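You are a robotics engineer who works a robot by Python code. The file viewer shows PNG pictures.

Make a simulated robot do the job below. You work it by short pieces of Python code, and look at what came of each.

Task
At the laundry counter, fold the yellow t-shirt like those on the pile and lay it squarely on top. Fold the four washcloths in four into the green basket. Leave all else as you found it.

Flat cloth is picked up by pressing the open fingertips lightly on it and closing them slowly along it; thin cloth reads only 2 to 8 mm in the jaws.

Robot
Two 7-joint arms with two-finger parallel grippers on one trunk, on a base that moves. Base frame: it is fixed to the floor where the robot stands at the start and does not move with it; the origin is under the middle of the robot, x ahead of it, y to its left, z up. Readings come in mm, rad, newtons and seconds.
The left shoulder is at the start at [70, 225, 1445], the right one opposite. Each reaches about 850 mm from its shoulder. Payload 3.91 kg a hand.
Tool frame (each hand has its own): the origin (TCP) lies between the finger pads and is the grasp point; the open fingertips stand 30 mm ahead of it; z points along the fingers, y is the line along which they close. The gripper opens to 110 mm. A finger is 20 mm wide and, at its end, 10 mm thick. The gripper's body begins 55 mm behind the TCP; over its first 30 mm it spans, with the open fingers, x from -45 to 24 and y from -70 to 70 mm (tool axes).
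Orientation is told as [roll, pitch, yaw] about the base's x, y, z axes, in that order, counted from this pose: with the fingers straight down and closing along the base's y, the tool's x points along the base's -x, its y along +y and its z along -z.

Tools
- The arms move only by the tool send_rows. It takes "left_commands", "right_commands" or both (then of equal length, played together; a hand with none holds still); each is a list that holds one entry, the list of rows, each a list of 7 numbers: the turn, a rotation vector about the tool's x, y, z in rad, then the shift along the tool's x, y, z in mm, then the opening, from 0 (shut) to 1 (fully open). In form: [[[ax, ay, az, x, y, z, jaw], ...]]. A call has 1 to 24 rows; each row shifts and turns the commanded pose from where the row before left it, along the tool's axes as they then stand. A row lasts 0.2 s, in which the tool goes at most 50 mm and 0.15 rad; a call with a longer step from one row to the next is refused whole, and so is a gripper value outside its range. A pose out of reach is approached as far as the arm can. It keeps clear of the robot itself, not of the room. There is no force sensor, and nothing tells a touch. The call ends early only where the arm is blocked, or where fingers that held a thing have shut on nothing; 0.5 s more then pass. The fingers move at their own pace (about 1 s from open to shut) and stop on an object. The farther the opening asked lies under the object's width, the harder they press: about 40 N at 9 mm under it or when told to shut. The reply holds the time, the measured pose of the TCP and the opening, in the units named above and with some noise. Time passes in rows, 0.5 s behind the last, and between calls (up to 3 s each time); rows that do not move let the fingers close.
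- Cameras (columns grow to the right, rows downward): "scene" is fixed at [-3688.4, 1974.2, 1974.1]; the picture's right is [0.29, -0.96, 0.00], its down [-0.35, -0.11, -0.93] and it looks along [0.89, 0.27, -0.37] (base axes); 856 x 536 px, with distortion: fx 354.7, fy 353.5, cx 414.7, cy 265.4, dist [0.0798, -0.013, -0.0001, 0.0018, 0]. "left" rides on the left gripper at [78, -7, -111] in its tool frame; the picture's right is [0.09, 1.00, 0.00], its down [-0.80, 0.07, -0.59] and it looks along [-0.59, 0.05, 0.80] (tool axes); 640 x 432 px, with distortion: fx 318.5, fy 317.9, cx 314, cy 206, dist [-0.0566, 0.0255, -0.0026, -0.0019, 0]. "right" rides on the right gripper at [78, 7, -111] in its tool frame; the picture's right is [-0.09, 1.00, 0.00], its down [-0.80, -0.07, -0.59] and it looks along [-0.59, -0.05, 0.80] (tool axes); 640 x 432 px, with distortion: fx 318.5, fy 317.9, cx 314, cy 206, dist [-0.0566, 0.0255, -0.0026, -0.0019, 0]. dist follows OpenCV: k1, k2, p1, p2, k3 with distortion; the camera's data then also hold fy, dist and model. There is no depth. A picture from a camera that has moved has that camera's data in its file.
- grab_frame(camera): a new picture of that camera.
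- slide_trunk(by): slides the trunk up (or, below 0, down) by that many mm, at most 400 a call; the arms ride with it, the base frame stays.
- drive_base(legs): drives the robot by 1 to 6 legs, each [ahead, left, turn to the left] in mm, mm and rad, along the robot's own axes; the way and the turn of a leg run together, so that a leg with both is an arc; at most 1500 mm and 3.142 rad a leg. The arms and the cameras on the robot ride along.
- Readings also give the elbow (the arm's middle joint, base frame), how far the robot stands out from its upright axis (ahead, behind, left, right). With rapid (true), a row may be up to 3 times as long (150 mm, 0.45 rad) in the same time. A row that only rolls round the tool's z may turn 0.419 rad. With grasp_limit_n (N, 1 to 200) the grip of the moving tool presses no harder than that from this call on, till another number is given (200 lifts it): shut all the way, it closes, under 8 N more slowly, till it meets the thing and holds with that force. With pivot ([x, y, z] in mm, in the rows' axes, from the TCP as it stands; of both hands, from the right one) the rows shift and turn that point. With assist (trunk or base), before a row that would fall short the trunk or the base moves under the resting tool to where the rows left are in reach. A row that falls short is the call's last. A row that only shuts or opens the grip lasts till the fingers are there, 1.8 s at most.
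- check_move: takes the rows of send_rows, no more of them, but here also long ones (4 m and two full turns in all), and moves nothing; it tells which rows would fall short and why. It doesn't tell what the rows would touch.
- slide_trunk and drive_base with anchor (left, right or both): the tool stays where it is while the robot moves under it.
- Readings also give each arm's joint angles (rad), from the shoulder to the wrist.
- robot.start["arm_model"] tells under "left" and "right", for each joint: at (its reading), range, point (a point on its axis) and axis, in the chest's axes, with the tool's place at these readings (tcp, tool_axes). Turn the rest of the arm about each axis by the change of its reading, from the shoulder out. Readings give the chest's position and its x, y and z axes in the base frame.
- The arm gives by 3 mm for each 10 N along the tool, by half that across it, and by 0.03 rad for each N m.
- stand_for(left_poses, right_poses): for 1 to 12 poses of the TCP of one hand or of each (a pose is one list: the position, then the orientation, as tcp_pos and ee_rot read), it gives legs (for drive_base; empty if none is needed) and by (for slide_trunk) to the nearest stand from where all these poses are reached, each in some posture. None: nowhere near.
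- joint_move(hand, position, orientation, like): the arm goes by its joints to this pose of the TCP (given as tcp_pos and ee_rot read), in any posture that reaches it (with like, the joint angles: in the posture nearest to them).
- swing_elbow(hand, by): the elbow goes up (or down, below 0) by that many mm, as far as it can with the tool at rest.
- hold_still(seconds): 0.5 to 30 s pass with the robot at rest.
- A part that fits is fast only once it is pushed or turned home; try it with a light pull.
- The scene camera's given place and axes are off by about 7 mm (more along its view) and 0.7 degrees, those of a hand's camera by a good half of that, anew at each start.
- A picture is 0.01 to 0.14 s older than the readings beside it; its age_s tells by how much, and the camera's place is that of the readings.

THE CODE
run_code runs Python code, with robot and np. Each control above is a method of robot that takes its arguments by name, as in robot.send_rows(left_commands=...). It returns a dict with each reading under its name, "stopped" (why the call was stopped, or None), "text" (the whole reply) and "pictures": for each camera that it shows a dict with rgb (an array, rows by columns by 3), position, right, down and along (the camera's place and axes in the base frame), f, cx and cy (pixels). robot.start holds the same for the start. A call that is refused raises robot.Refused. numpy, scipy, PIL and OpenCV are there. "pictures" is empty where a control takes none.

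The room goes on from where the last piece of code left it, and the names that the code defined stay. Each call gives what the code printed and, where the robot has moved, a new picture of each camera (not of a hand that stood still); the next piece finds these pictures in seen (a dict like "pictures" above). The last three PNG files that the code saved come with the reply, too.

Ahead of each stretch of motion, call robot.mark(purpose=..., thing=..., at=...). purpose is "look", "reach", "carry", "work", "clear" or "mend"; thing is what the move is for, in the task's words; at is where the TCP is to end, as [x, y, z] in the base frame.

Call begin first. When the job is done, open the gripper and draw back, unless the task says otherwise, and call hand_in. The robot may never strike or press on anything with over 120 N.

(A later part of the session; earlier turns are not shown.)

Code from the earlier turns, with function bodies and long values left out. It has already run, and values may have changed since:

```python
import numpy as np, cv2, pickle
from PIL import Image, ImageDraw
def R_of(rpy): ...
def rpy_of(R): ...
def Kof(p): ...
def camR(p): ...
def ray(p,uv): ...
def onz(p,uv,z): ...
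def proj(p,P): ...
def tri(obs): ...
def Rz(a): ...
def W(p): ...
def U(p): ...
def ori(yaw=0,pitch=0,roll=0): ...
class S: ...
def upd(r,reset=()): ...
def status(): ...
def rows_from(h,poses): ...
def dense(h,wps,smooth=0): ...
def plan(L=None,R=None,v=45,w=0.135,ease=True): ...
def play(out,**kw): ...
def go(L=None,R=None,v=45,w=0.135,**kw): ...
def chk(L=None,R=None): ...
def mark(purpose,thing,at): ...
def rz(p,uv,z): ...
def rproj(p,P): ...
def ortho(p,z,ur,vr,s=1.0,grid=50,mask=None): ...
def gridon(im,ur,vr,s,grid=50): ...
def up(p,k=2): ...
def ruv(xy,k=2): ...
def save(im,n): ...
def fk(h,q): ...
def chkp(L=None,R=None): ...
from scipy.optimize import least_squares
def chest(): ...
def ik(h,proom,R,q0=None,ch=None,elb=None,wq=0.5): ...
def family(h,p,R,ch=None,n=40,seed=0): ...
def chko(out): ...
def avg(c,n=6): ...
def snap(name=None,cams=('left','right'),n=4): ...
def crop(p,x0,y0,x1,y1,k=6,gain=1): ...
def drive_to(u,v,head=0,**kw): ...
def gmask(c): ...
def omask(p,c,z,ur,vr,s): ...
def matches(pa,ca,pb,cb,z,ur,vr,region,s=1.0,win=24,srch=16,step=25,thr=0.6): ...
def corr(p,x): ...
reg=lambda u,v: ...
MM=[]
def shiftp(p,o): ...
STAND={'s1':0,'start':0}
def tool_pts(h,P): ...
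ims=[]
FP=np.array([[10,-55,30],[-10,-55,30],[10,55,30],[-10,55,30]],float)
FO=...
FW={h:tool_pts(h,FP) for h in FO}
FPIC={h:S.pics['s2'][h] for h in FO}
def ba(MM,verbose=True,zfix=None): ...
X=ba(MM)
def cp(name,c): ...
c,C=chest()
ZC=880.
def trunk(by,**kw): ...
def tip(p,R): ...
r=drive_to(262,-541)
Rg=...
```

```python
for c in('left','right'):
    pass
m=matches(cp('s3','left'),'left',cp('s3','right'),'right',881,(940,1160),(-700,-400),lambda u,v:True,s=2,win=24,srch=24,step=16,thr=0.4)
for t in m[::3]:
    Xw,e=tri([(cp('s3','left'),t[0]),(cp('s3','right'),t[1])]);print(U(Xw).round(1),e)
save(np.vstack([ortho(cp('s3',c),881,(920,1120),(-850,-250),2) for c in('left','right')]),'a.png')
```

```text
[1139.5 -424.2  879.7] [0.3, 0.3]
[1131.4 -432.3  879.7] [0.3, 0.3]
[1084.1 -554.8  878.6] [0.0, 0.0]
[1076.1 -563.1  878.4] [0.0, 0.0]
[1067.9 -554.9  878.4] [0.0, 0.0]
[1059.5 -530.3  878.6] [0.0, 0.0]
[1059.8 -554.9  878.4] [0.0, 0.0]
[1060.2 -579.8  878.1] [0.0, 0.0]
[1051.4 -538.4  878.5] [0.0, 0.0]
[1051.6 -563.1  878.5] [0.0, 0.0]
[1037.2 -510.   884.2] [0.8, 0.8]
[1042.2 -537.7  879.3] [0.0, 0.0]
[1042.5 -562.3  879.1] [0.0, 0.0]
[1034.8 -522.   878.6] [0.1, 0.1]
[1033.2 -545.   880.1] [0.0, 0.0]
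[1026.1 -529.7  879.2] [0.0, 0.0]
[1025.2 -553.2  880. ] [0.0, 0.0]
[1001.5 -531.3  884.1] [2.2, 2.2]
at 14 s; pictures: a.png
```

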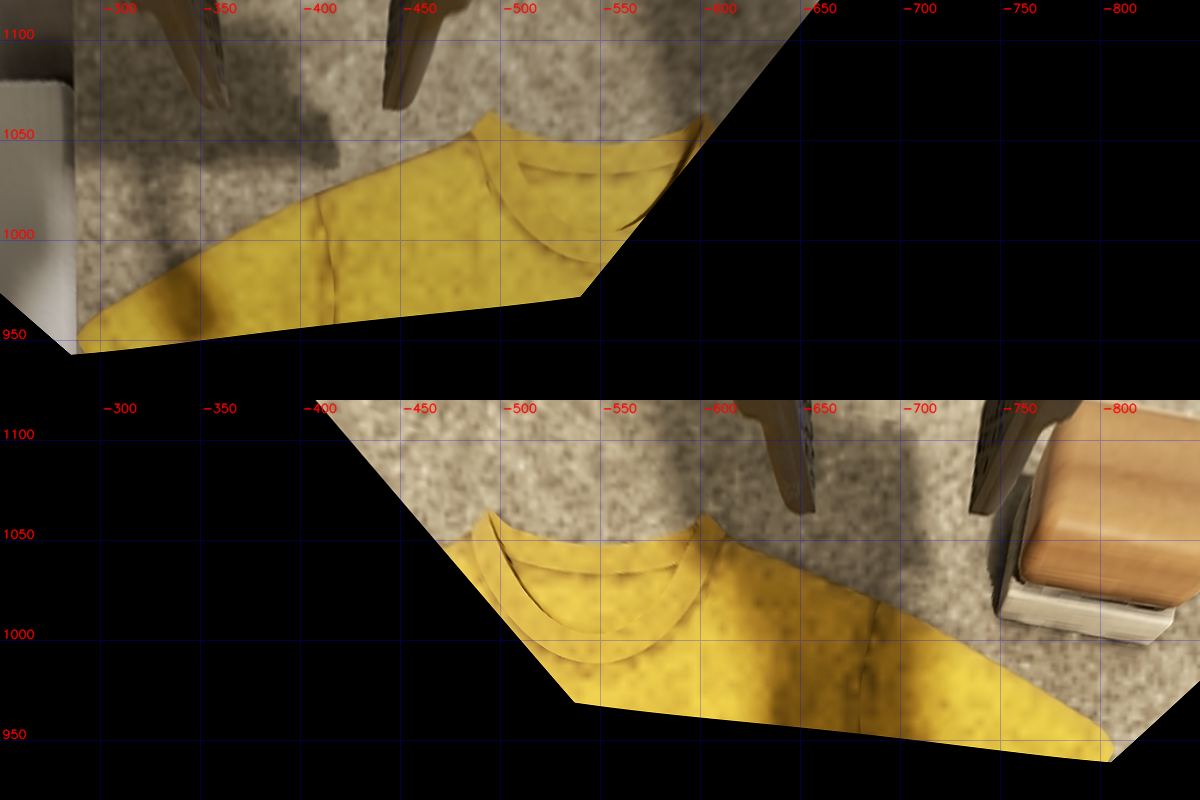

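```python
ZC=878.5
gl,gr=np.array([1003,-412.]),np.array([1001,-682.])
mark('reach','yellow t-shirt shoulders',tip([*gr,ZC],Rg))
go(L=[(tip([*gl,ZC+10],Rg),None,None),(tip([*gl,ZC-1],Rg),None,None)],R=[(tip([*gr,ZC+10],Rg),None,None),(tip([*gr,ZC-1],Rg),None,None)],v=[20,6])
status()
def tipz(h):
    p,R=S.meas[h];return min((p+R@np.array([x,0,30.]))[2] for x in(-10,10))
print([round(tipz(h),1) for h in('left','right')])
```

```text
left room [ 997.9 -412.4  912.9] err [ 1.3 -0.4  4.4] rot err 0.007 grip 49.4 elb [ 562. -300. 1117.] q [ 0.79  0.09 -0.46  0.83 -0.35 -1.    0.74]
right room [ 995.9 -682.   911.9] err [1.3 0.  3.4] rot err 0.009 grip 49.5 elb [ 550. -775. 1104.] q [ 0.73  0.05 -0.35  0.87 -0.22 -1.03  0.53]
base room [ 262. -540.] head 0.1 chest z 1314.4 t 15.1 stopped None
[np.float64(882.0), np.float64(881.0)]
at 15 s; pictures: scene, right, left
```

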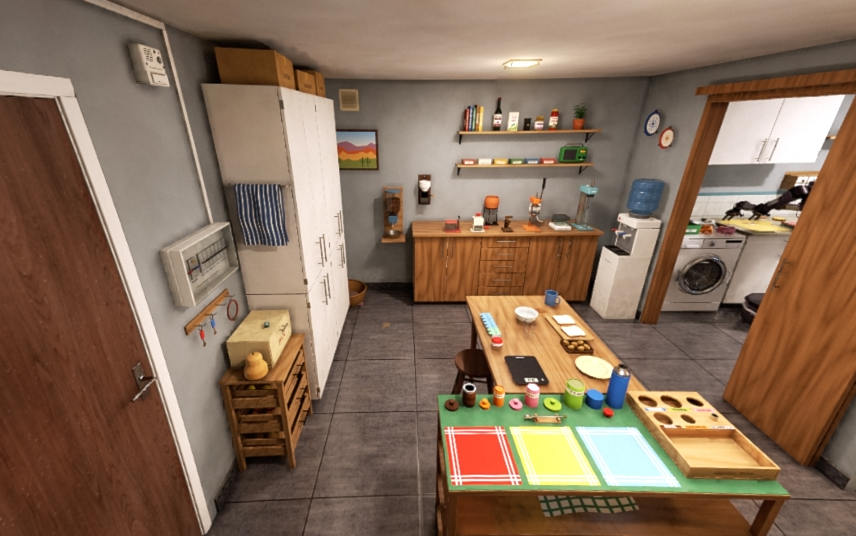

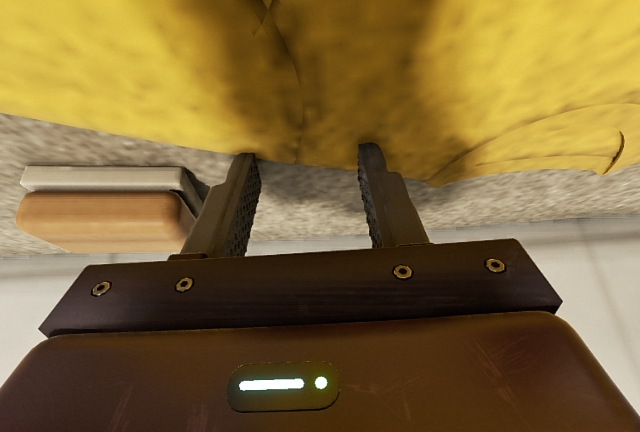

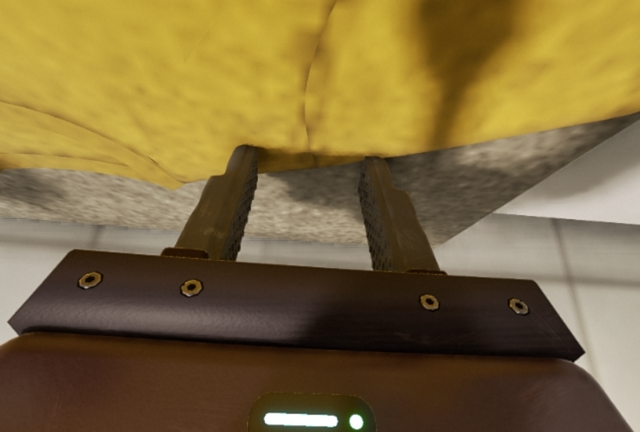

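```python
def cur(h): return U(S.cmd[h][0])
def pinch(hands,shift=None,n=6,hold=2):
    out={}
    for h in hands:
        p,R=S.cmd[h];s=W(shift[h]) if shift and h in shift else np.zeros(3);j=S.jaw[h]
        out[h]=[(p+s*k/n,R,j*(1-k/n)) for k in range(1,n+1)]+[(p+s,R,0.)]*hold
    return play(out)
mark('work','yellow t-shirt',cur('right')+[0,18,1])
pinch(('left','right'),{'left':[0,-18,1.5],'right':[0,18,1]},n=7)
status()
```

```text
left room [ 998.1 -429.9  913.1] err [1.5 0.1 3.1] rot err 0.006 grip 3.5 elb [ 564. -309. 1119.] q [ 0.81  0.06 -0.49  0.8  -0.32 -1.    0.74]
right room [ 997.  -663.9  912. ] err [2.3 0.1 2.5] rot err 0.006 grip 3.5 elb [ 554. -766. 1108.] q [ 0.75  0.02 -0.38  0.84 -0.19 -1.03  0.54]
base room [ 262. -540.] head 0.1 chest z 1314.1 t 17.1 stopped None
at 17 s; pictures: scene, right, left
```

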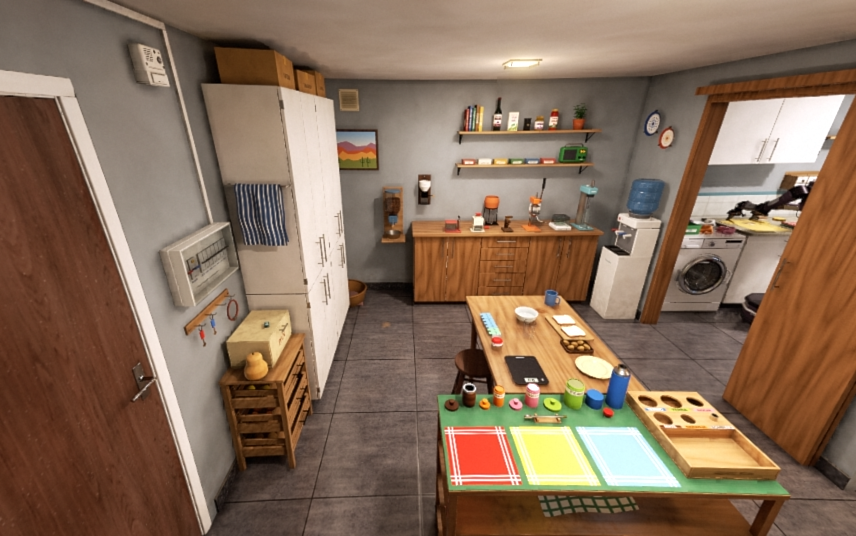

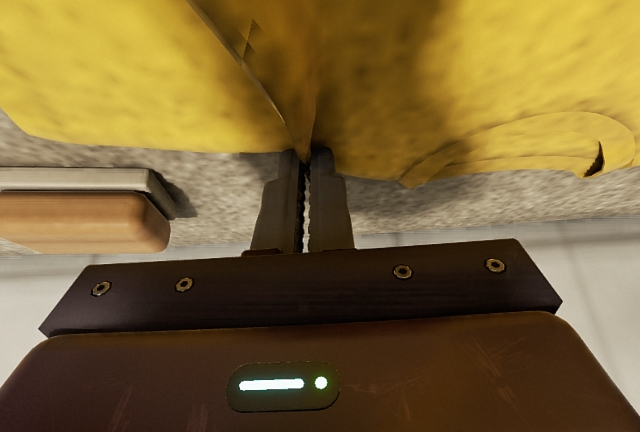

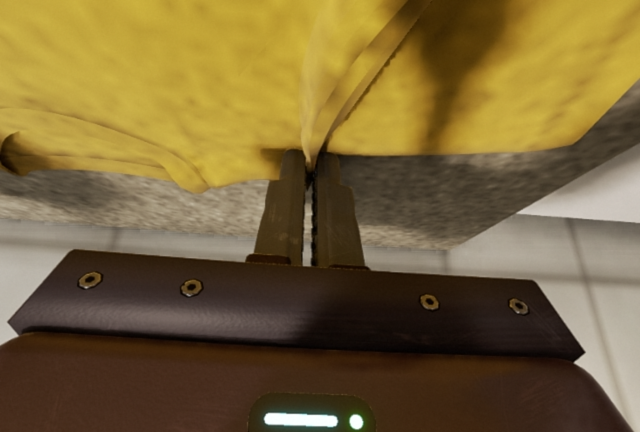

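```python
def both(u,vc,z,half,pit,j=None,yaw=0,roll=0):
    Rl,Rr=ori(-yaw,pit,-roll),ori(yaw,pit,roll)
    return (tip([u,vc+half,z],Rl),Rl,j),(tip([u,vc-half,z],Rr),Rr,j)
def goB(wps,v=40,run=True,**kw):
    out=plan(L=[w[0] for w in wps],R=[w[1] for w in wps],v=v)
    t=chko(out)
    if not t.startswith('every') or not run: print(t);return False
    return play(out,**kw)
hf=116
full=[both(995,-545,980,hf,40),both(1005,-520,1295,hf,78),both(950,-520,1235,hf,70),both(615,-520,895,hf,32)]
goB(full,run=False)
mark('work','yellow t-shirt',full[1][1][0])
goB([both(1001,-547,900,hf,31),both(995,-545,990,hf,40)],v=[12,30]);status()
```

```text
every row is in reach
left room [ 983.  -429.4 1018.9] err [-0.3 -0.4 -0.5] rot err 0.005 grip 3.5 elb [ 542. -276. 1099.] q [ 0.7   0.16 -0.47  1.27 -0.39 -1.17  0.83]
right room [ 984.1 -660.8 1019.5] err [0.7 0.2 0.1] rot err 0.002 grip 3.4 elb [ 530. -788. 1087.] q [ 0.65  0.1  -0.38  1.29 -0.19 -1.2   0.56]
base room [ 262. -540.] head 0.1 chest z 1314.4 t 19.2 stopped None
at 19 s; pictures: scene, right, left
```

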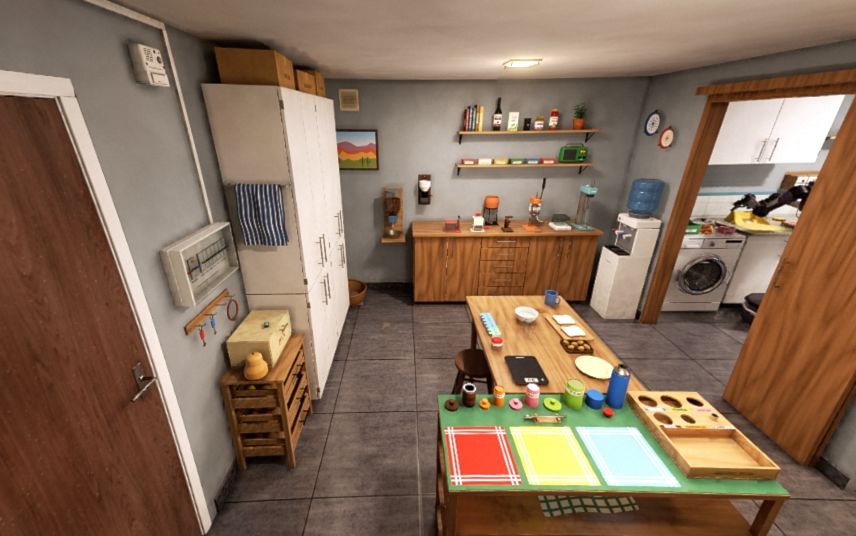

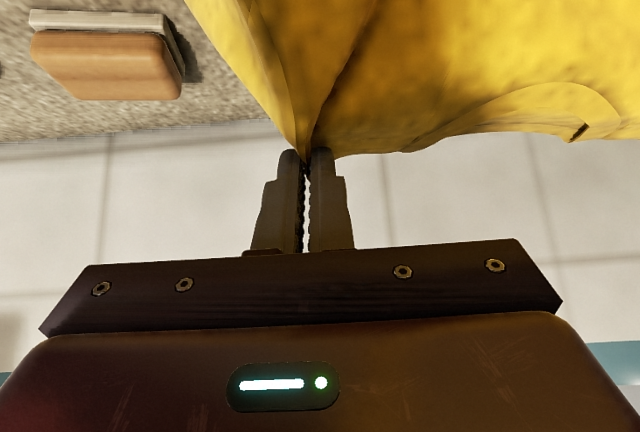

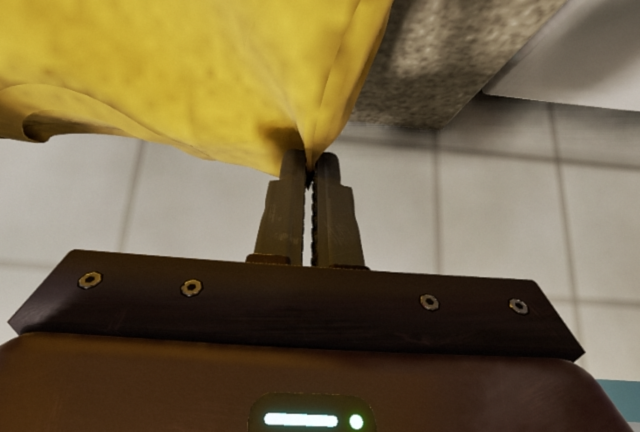

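```python
goB([both(1010,-520,1300,hf,76)],v=35);status()
def scn(n='a.png',box=(700,150,820,250),k=9):
    p=avg('scene',6);x0,y0,x1,y1=box
    save(np.array(Image.fromarray(p['rgb'][y0:y1,x0:x1]).resize(((x1-x0)*k,(y1-y0)*k),Image.LANCZOS)),n)
scn()
```

```text
left room [ 984.1 -403.7 1317. ] err [0.8 0.3 0. ] rot err 0.004 grip 3.5 elb [ 570. -214. 1156.] q [ 0.92  0.38 -0.53  1.7  -0.21 -1.14  0.82]
right room [ 984.1 -635.3 1316.7] err [ 0.8  0.7 -0.3] rot err 0.002 grip 3.4 elb [ 580. -836. 1155.] q [ 0.94  0.28 -0.62  1.66  0.05 -1.18  0.62]
base room [ 262. -540.] head 0.1 chest z 1314.3 t 21.7 stopped None
at 24 s; pictures: scene, right, left, a.png
```

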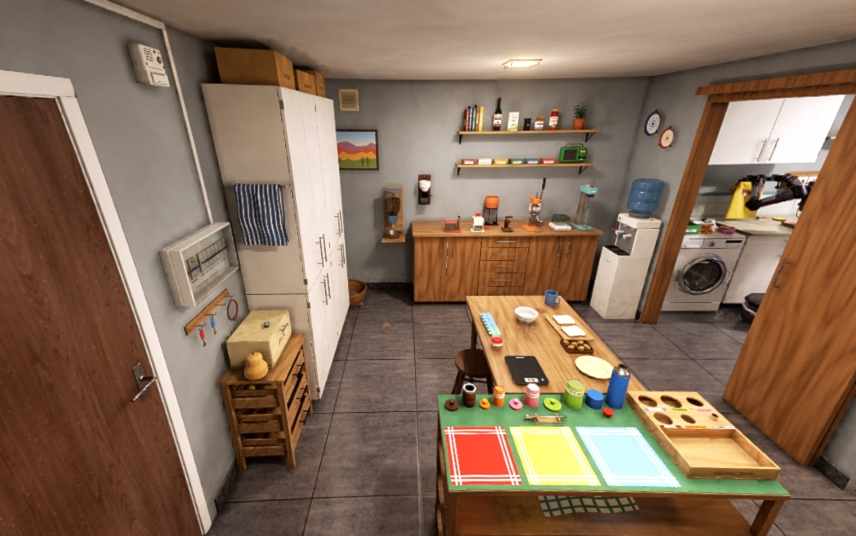

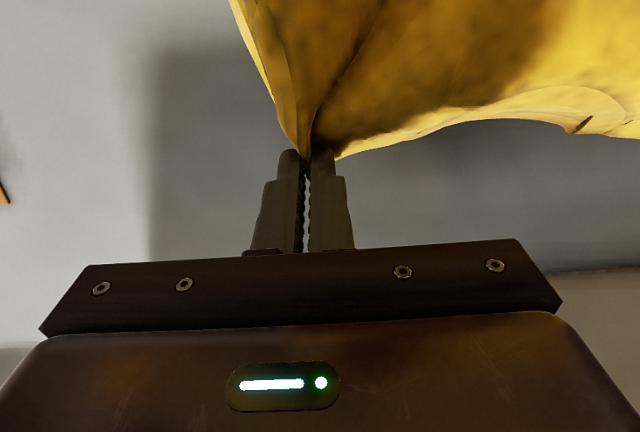

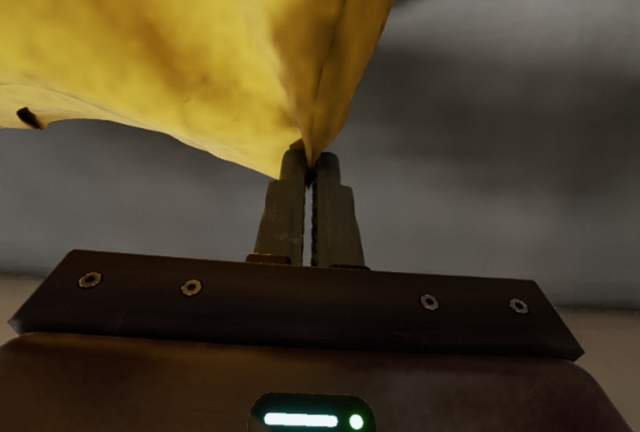

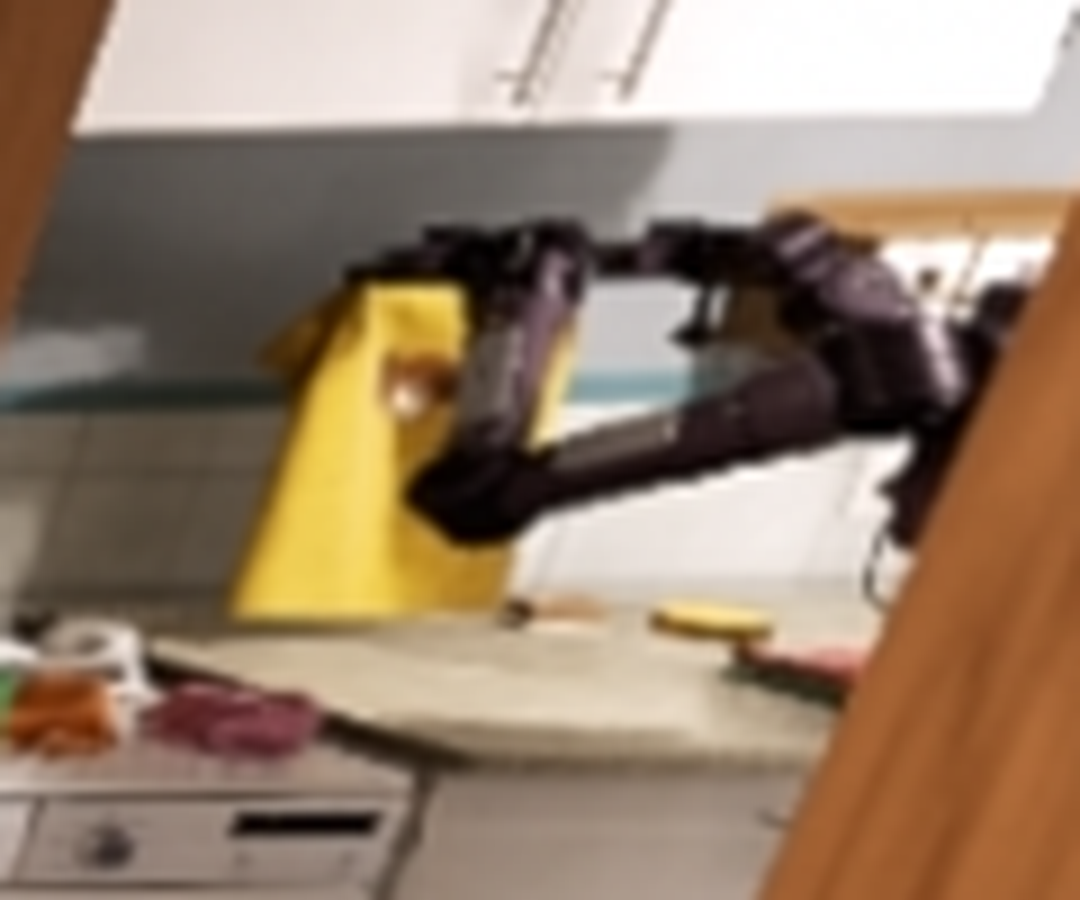

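```python
wps=[both(1008,-520,1272,hf,74),both(955,-520,1228,hf,70),both(650,-520,925,hf,36),both(612,-520,892,hf,30)]
mark('work','yellow t-shirt',wps[-1][1][0])
goB(wps,v=[20,25,35,18]);status()
d=snap('s4');scn()
save(np.vstack([ortho(cp('s4',c),881,(560,1120),(-900,-200),1.2) for c in('left','right')]),'b.png')
```

```text
left room [ 605.9 -403.7  922.4] err [ 0.2  0.3 -0.6] rot err 0.003 grip 3.5 elb [ 341.  -87. 1120.] q [-0.04  0.92 -0.89  2.34 -0.04 -1.31  1.23]
right room [ 606.8 -635.1  923.1] err [1.1 0.9 0.1] rot err 0.006 grip 3.4 elb [ 394. -973. 1104.] q [ 0.24  0.82 -1.25  2.28  0.28 -1.42  1.08]
base room [ 262. -540.] head 0.1 chest z 1314.3 t 29.4 stopped None
at 29 s; pictures: scene, right, left, a.png, b.png
```

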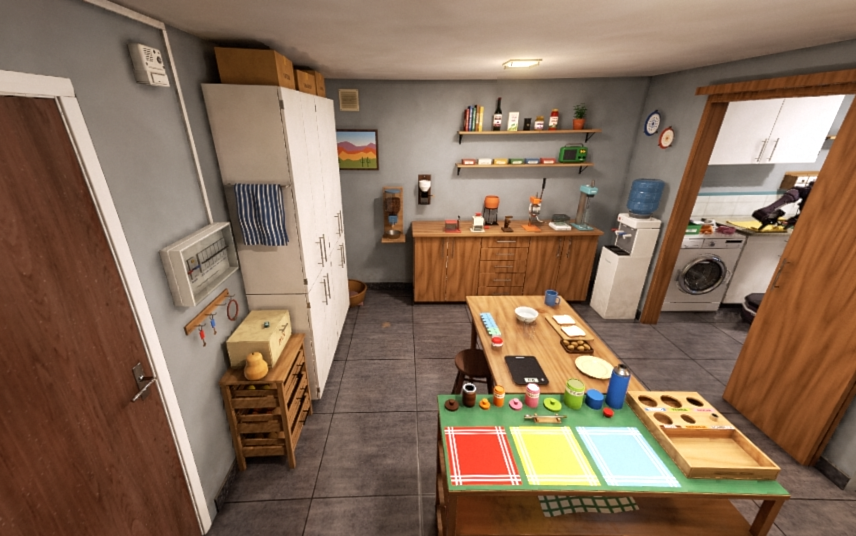

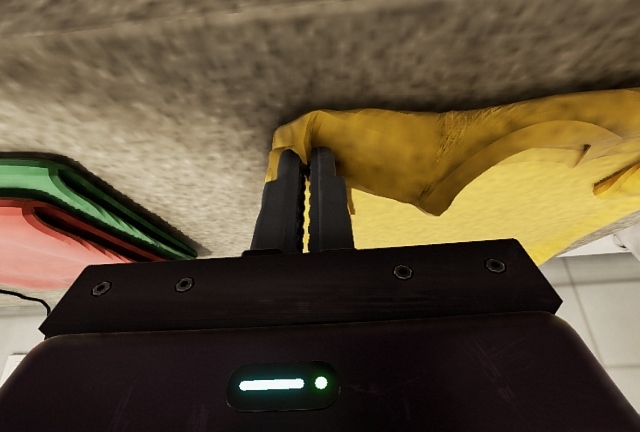

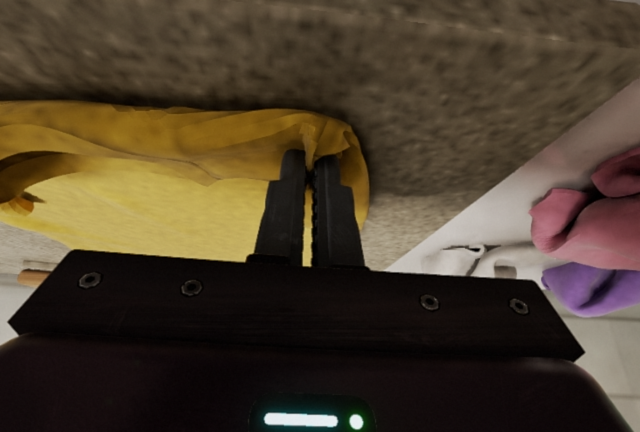

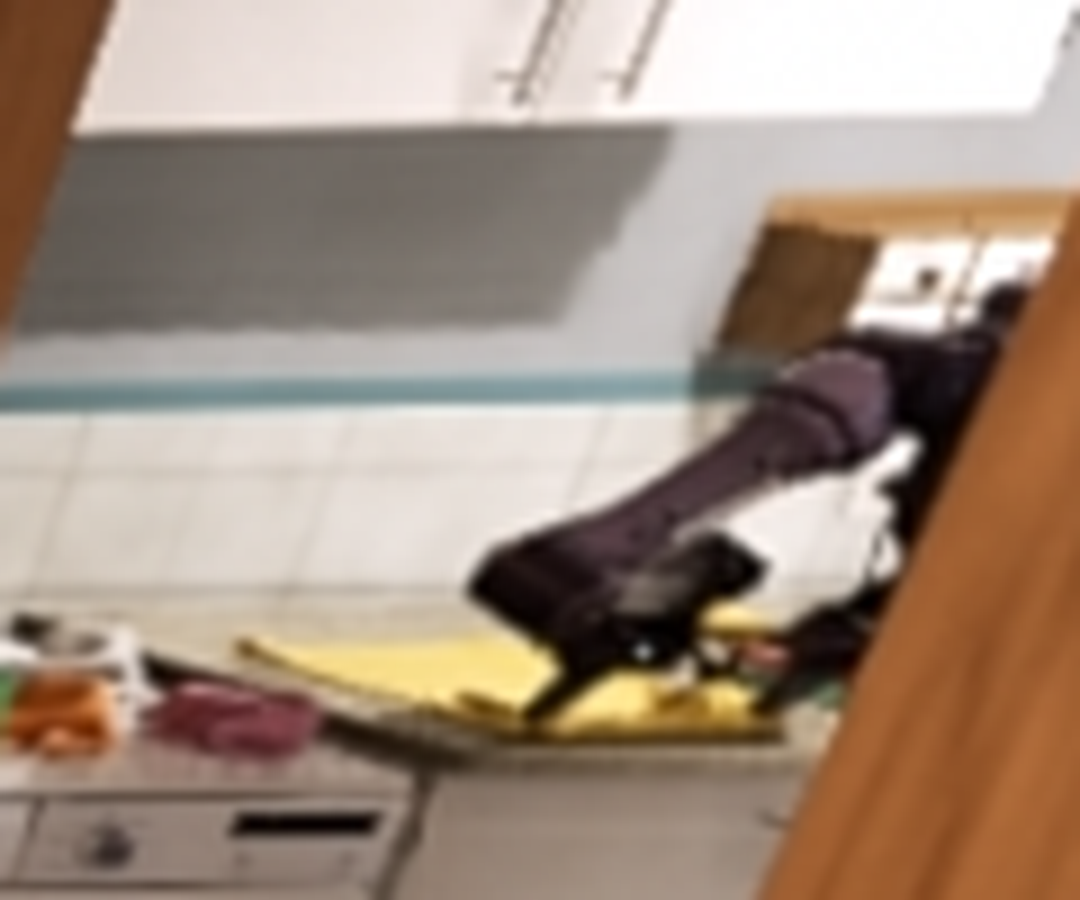

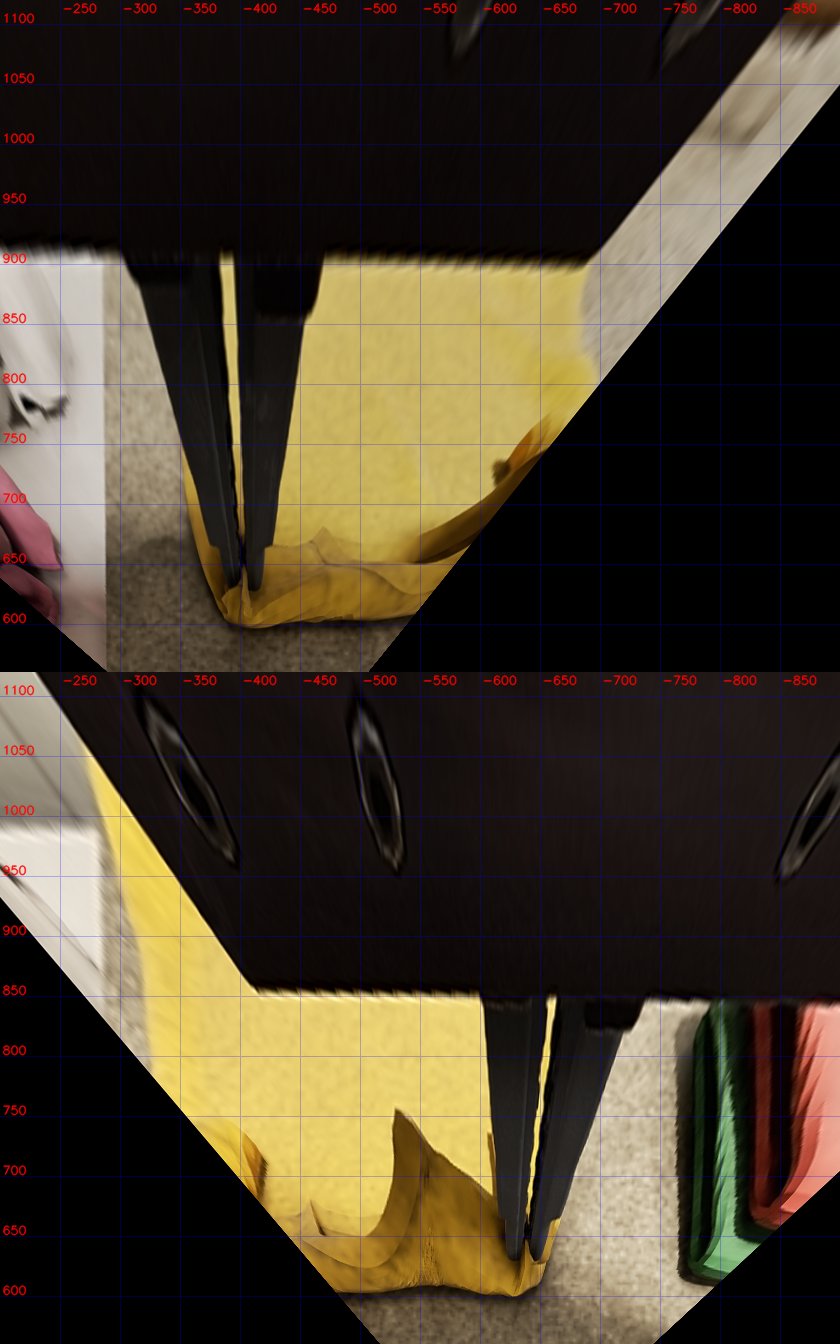

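```python
for z,pit,u in((1100,15,640),(1100,20,620),(1150,20,660),(1050,10,640),(1150,25,640),(1080,15,600)):
    print(z,pit,u);goB([both(600,-520,895,hf+8,34,0.4),both(595,-520,950,hf+12,30,0.5),both(u,-520,z,hf+20,pit,0.6)],run=False)
```

```text
1100 15 640
left hand would fall short: row 4, 5, 6, 7 (row 4: the arm would meet the robot's body; short by 18.0 mm and 0.035 rad; the last pose is in reach with the trunk moved by 100.0 mm; with assist the robot looks for a place from which the rows are in reach)
right hand would fall short: row 6, 7 (row 6: joint 4, 6 at its end (1 is at the shoulder); short by 26.0 mm and 0.035 rad; another posture of the arm reaches the last pose; with assist the robot looks for a place from which the rows are in reach)
1100 20 620
left hand would fall short: row 4, 5, 6, 7 (row 4: joint 4, 5 at its end (1 is at the shoulder); short by 19.0 mm and 0.017 rad; the last pose is in reach with the trunk moved by -200.0 mm; with assist the robot looks for a place from which the rows are in reach)
right hand would fall short: row 5, 6, 7 (row 5: the arm would meet the robot's body; short by 29.0 mm and 0.035 rad; another posture of the arm reaches the last pose; with assist the robot looks for a place from which the rows are in reach)
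1150 20 660
left hand would fall short: row 4, 5, 6, 7, 8, 9 (row 4: joint 4, 5 at its end (1 is at the shoulder); short by 12.0 mm and 0.017 rad; the last pose is in reach with the trunk moved by -100.0 mm; with assist the robot looks for a place from which the rows are in reach)
right hand would fall short: row 7, 8, 9 (row 7: joint 4, 6 at its end (1 is at the shoulder); short by 33.0 mm and 0.035 rad; another posture of the arm reaches the last pose; with assist the robot looks for a place from which the rows are in reach)
1050 10 640
left hand would fall short: row 4, 5, 6 (row 4: the arm would meet the robot's body; short by 6.0 mm and 0.017 rad; the last pose is in reach with the trunk moved by 50.0 mm; with assist the robot looks for a place from which the rows are in reach)
right hand would fall short: row 5, 6 (row 5: the arm would meet the robot's body; short by 14.0 mm and 0.035 rad; another posture of the arm reaches the last pose; with assist the robot looks for a place from which the rows are in reach)
1150 25 640
left hand would fall short: row 4, 5, 6, 7, 8, 9 (row 4: joint 4, 5 at its end (1 is at the shoulder); short by 13.0 mm and 0.0 rad; the last pose is in reach with the trunk moved by -150.0 mm; with assist the robot looks for a place from which the rows are in reach)
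right hand would fall short: row 5, 6, 7, 8, 9 (row 5: the arm would meet the robot's body; short by 19.0 mm and 0.0 rad; another posture of the arm reaches the last pose; with assist the robot looks for a place from which the rows are in reach)
1080 15 600
left hand would fall short: row 4, 5, 6, 7 (row 4: the arm would meet the robot's body; short by 15.0 mm and 0.035 rad; the last pose is in reach with the trunk moved by -200.0 mm; with assist the robot looks for a place from which the rows are in reach)
right hand would fall short: row 5, 6, 7 (row 5: the arm would meet the robot's body; short by 23.0 mm and 0.052 rad; another posture of the arm reaches the last pose; with assist the robot looks for a place from which the rows are in reach)
at 29 s; pictures: scene
```

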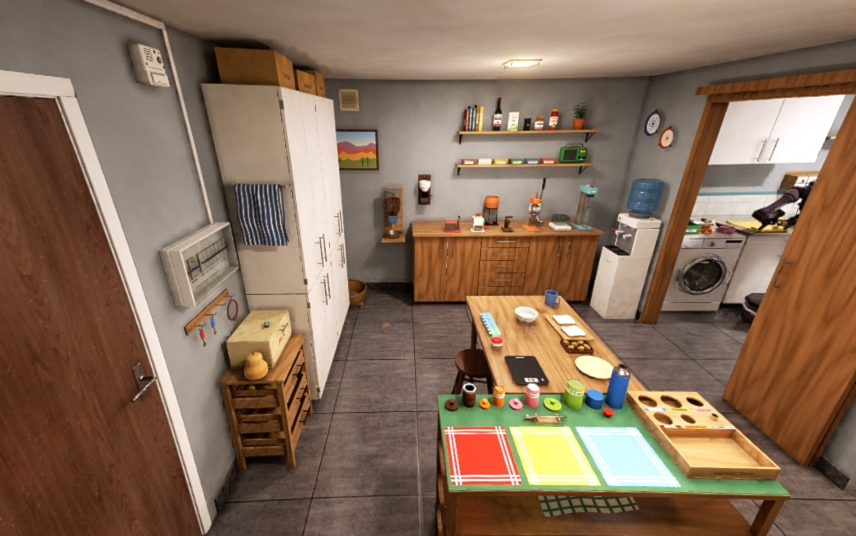

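```python
wps=[both(606,-520,894,hf+2,31,0.0),both(602,-520,897,hf+8,32,0.35),both(600,-520,905,hf+12,32,0.45),both(605,-520,950,hf+14,26,0.5)]
mark('clear','yellow t-shirt',wps[-1][1][0]+[0,0,130])
if goB(wps,v=[10,3,5,25]):
    trunk(130);status()
    d=snap('s5')
    save(np.vstack([ortho(cp('s5',c),881,(560,1120),(-900,-200),1.2) for c in('left','right')]),'b.png')
```

```text
left room [ 601.5 -389.9 1110.3] err [0. 0. 0.] rot err 0.0 grip 54.9 elb [ 238. -182. 1194.] q [-0.44  0.48 -0.34  2.49 -0.2  -1.51  0.78]
right room [ 602.1 -649.7 1110.5] err [0. 0. 0.] rot err 0.0 grip 55.2 elb [ 347. -955. 1211.] q [ 0.    0.73 -0.93  2.44  0.38 -1.6   0.74]
base room [ 262. -540.] head 0.1 chest z 1444.0 t 34.3 stopped None
at 34 s; pictures: scene, right, left, b.png
```

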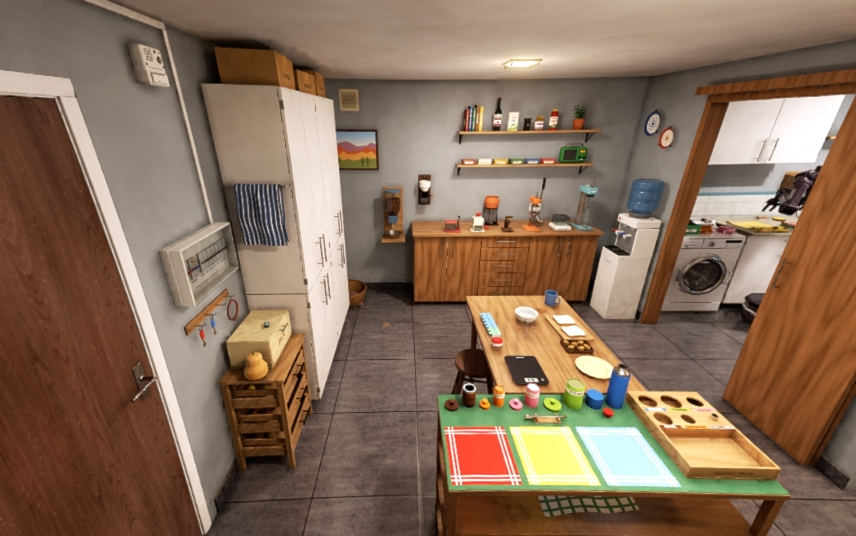

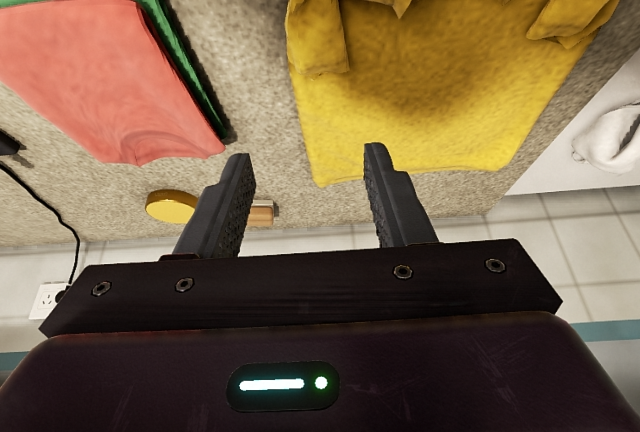

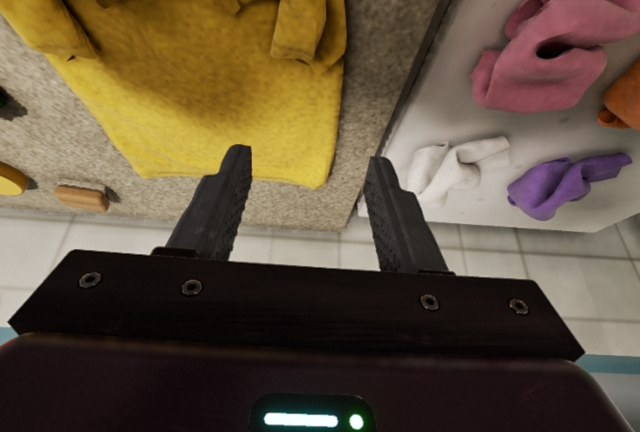

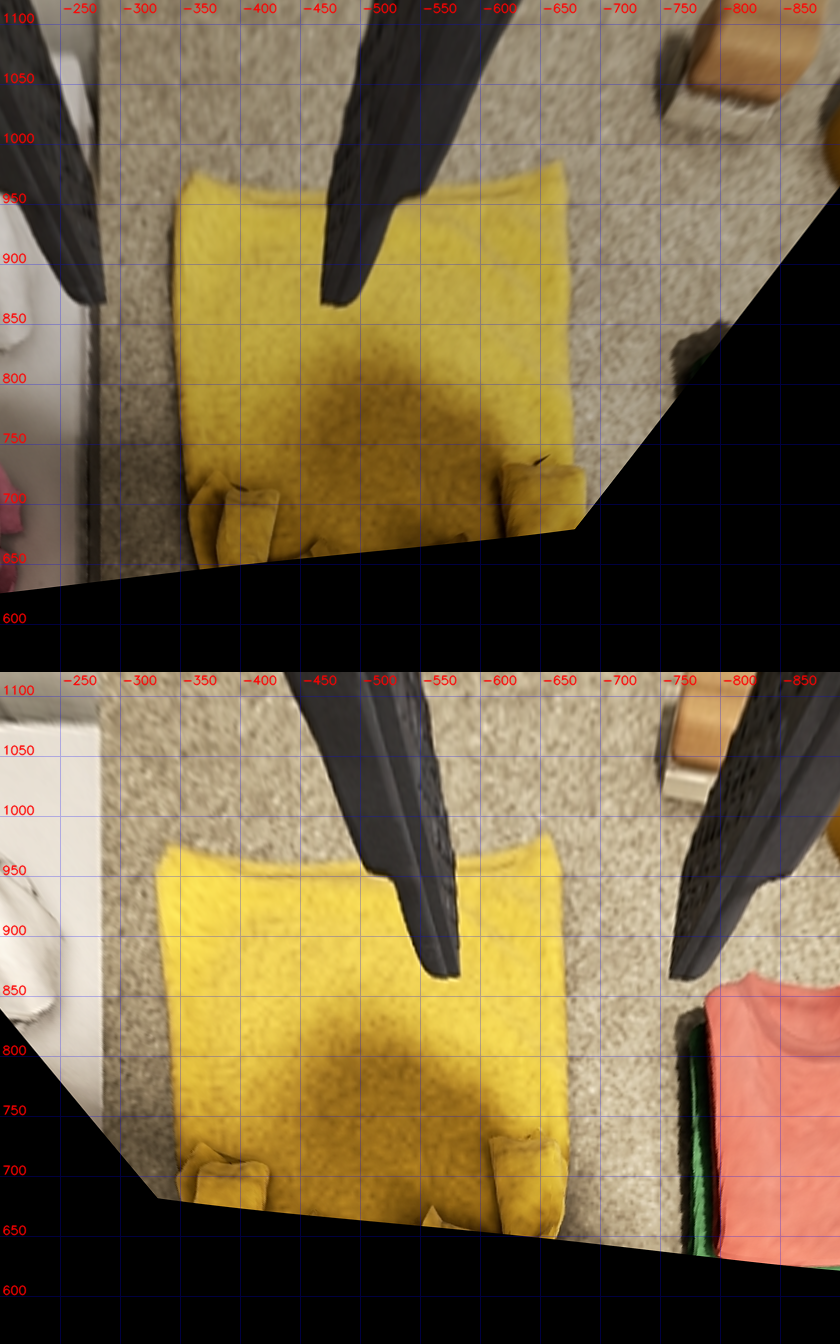

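```python
for z,pit,u in((1060,3,600),(1040,3,590),(1020,0,590),(1050,8,580),(1030,8,570)):
    print(z,pit,u);goB([both(u,-515,z-30,130,pit,0.5)],run=False)
```

```text
1060 3 600
left hand would fall short: row 3 (row 3: the arm would meet the robot's body; short by 9.0 mm and 0.07 rad; another posture of the arm reaches the last pose; with assist the robot looks for a place from which the rows are in reach)
1040 3 590
every row is in reach
1020 0 590
every row is in reach
1050 8 580
every row is in reach
1030 8 570
every row is in reach
at 34 s; pictures: scene
```

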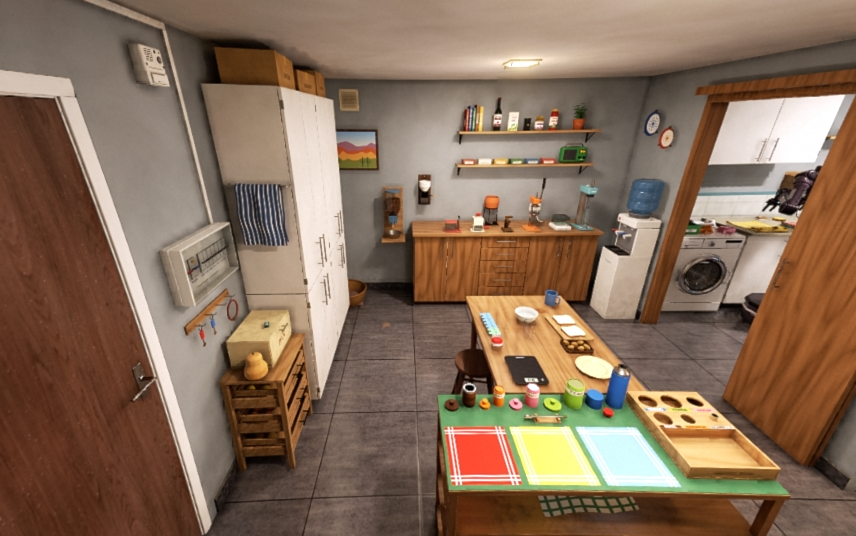

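```python
w=both(600,-512,1005,105,6,0.6)
mark('reach','yellow t-shirt collar end',w[1][0])
goB([w],v=30);status()
d=snap('s6')
save(np.vstack([ortho(cp('s6',c),888,(520,820),(-780,-250),2) for c in('left','right')]),'c.png')
save(up(d['left']),'a.png');save(up(d['right']),'b.png')
```

```text
left room [ 608.4 -406.4 1036.7] err [1.6 0.6 0.8] rot err 0.006 grip 65.9 elb [ 252. -290. 1157.] q [-0.35  0.1  -0.28  2.18 -0.18 -1.72  0.47]
right room [ 608.2 -617.2 1036.2] err [ 1.4 -0.2  0.3] rot err 0.002 grip 66.2 elb [ 320. -841. 1153.] q [-0.1   0.3  -0.72  2.1   0.42 -1.76  0.35]
base room [ 262. -540.] head 0.1 chest z 1444.0 t 36.0 stopped None
at 36 s; pictures: scene, right, left, c.png, a.png, b.png
```

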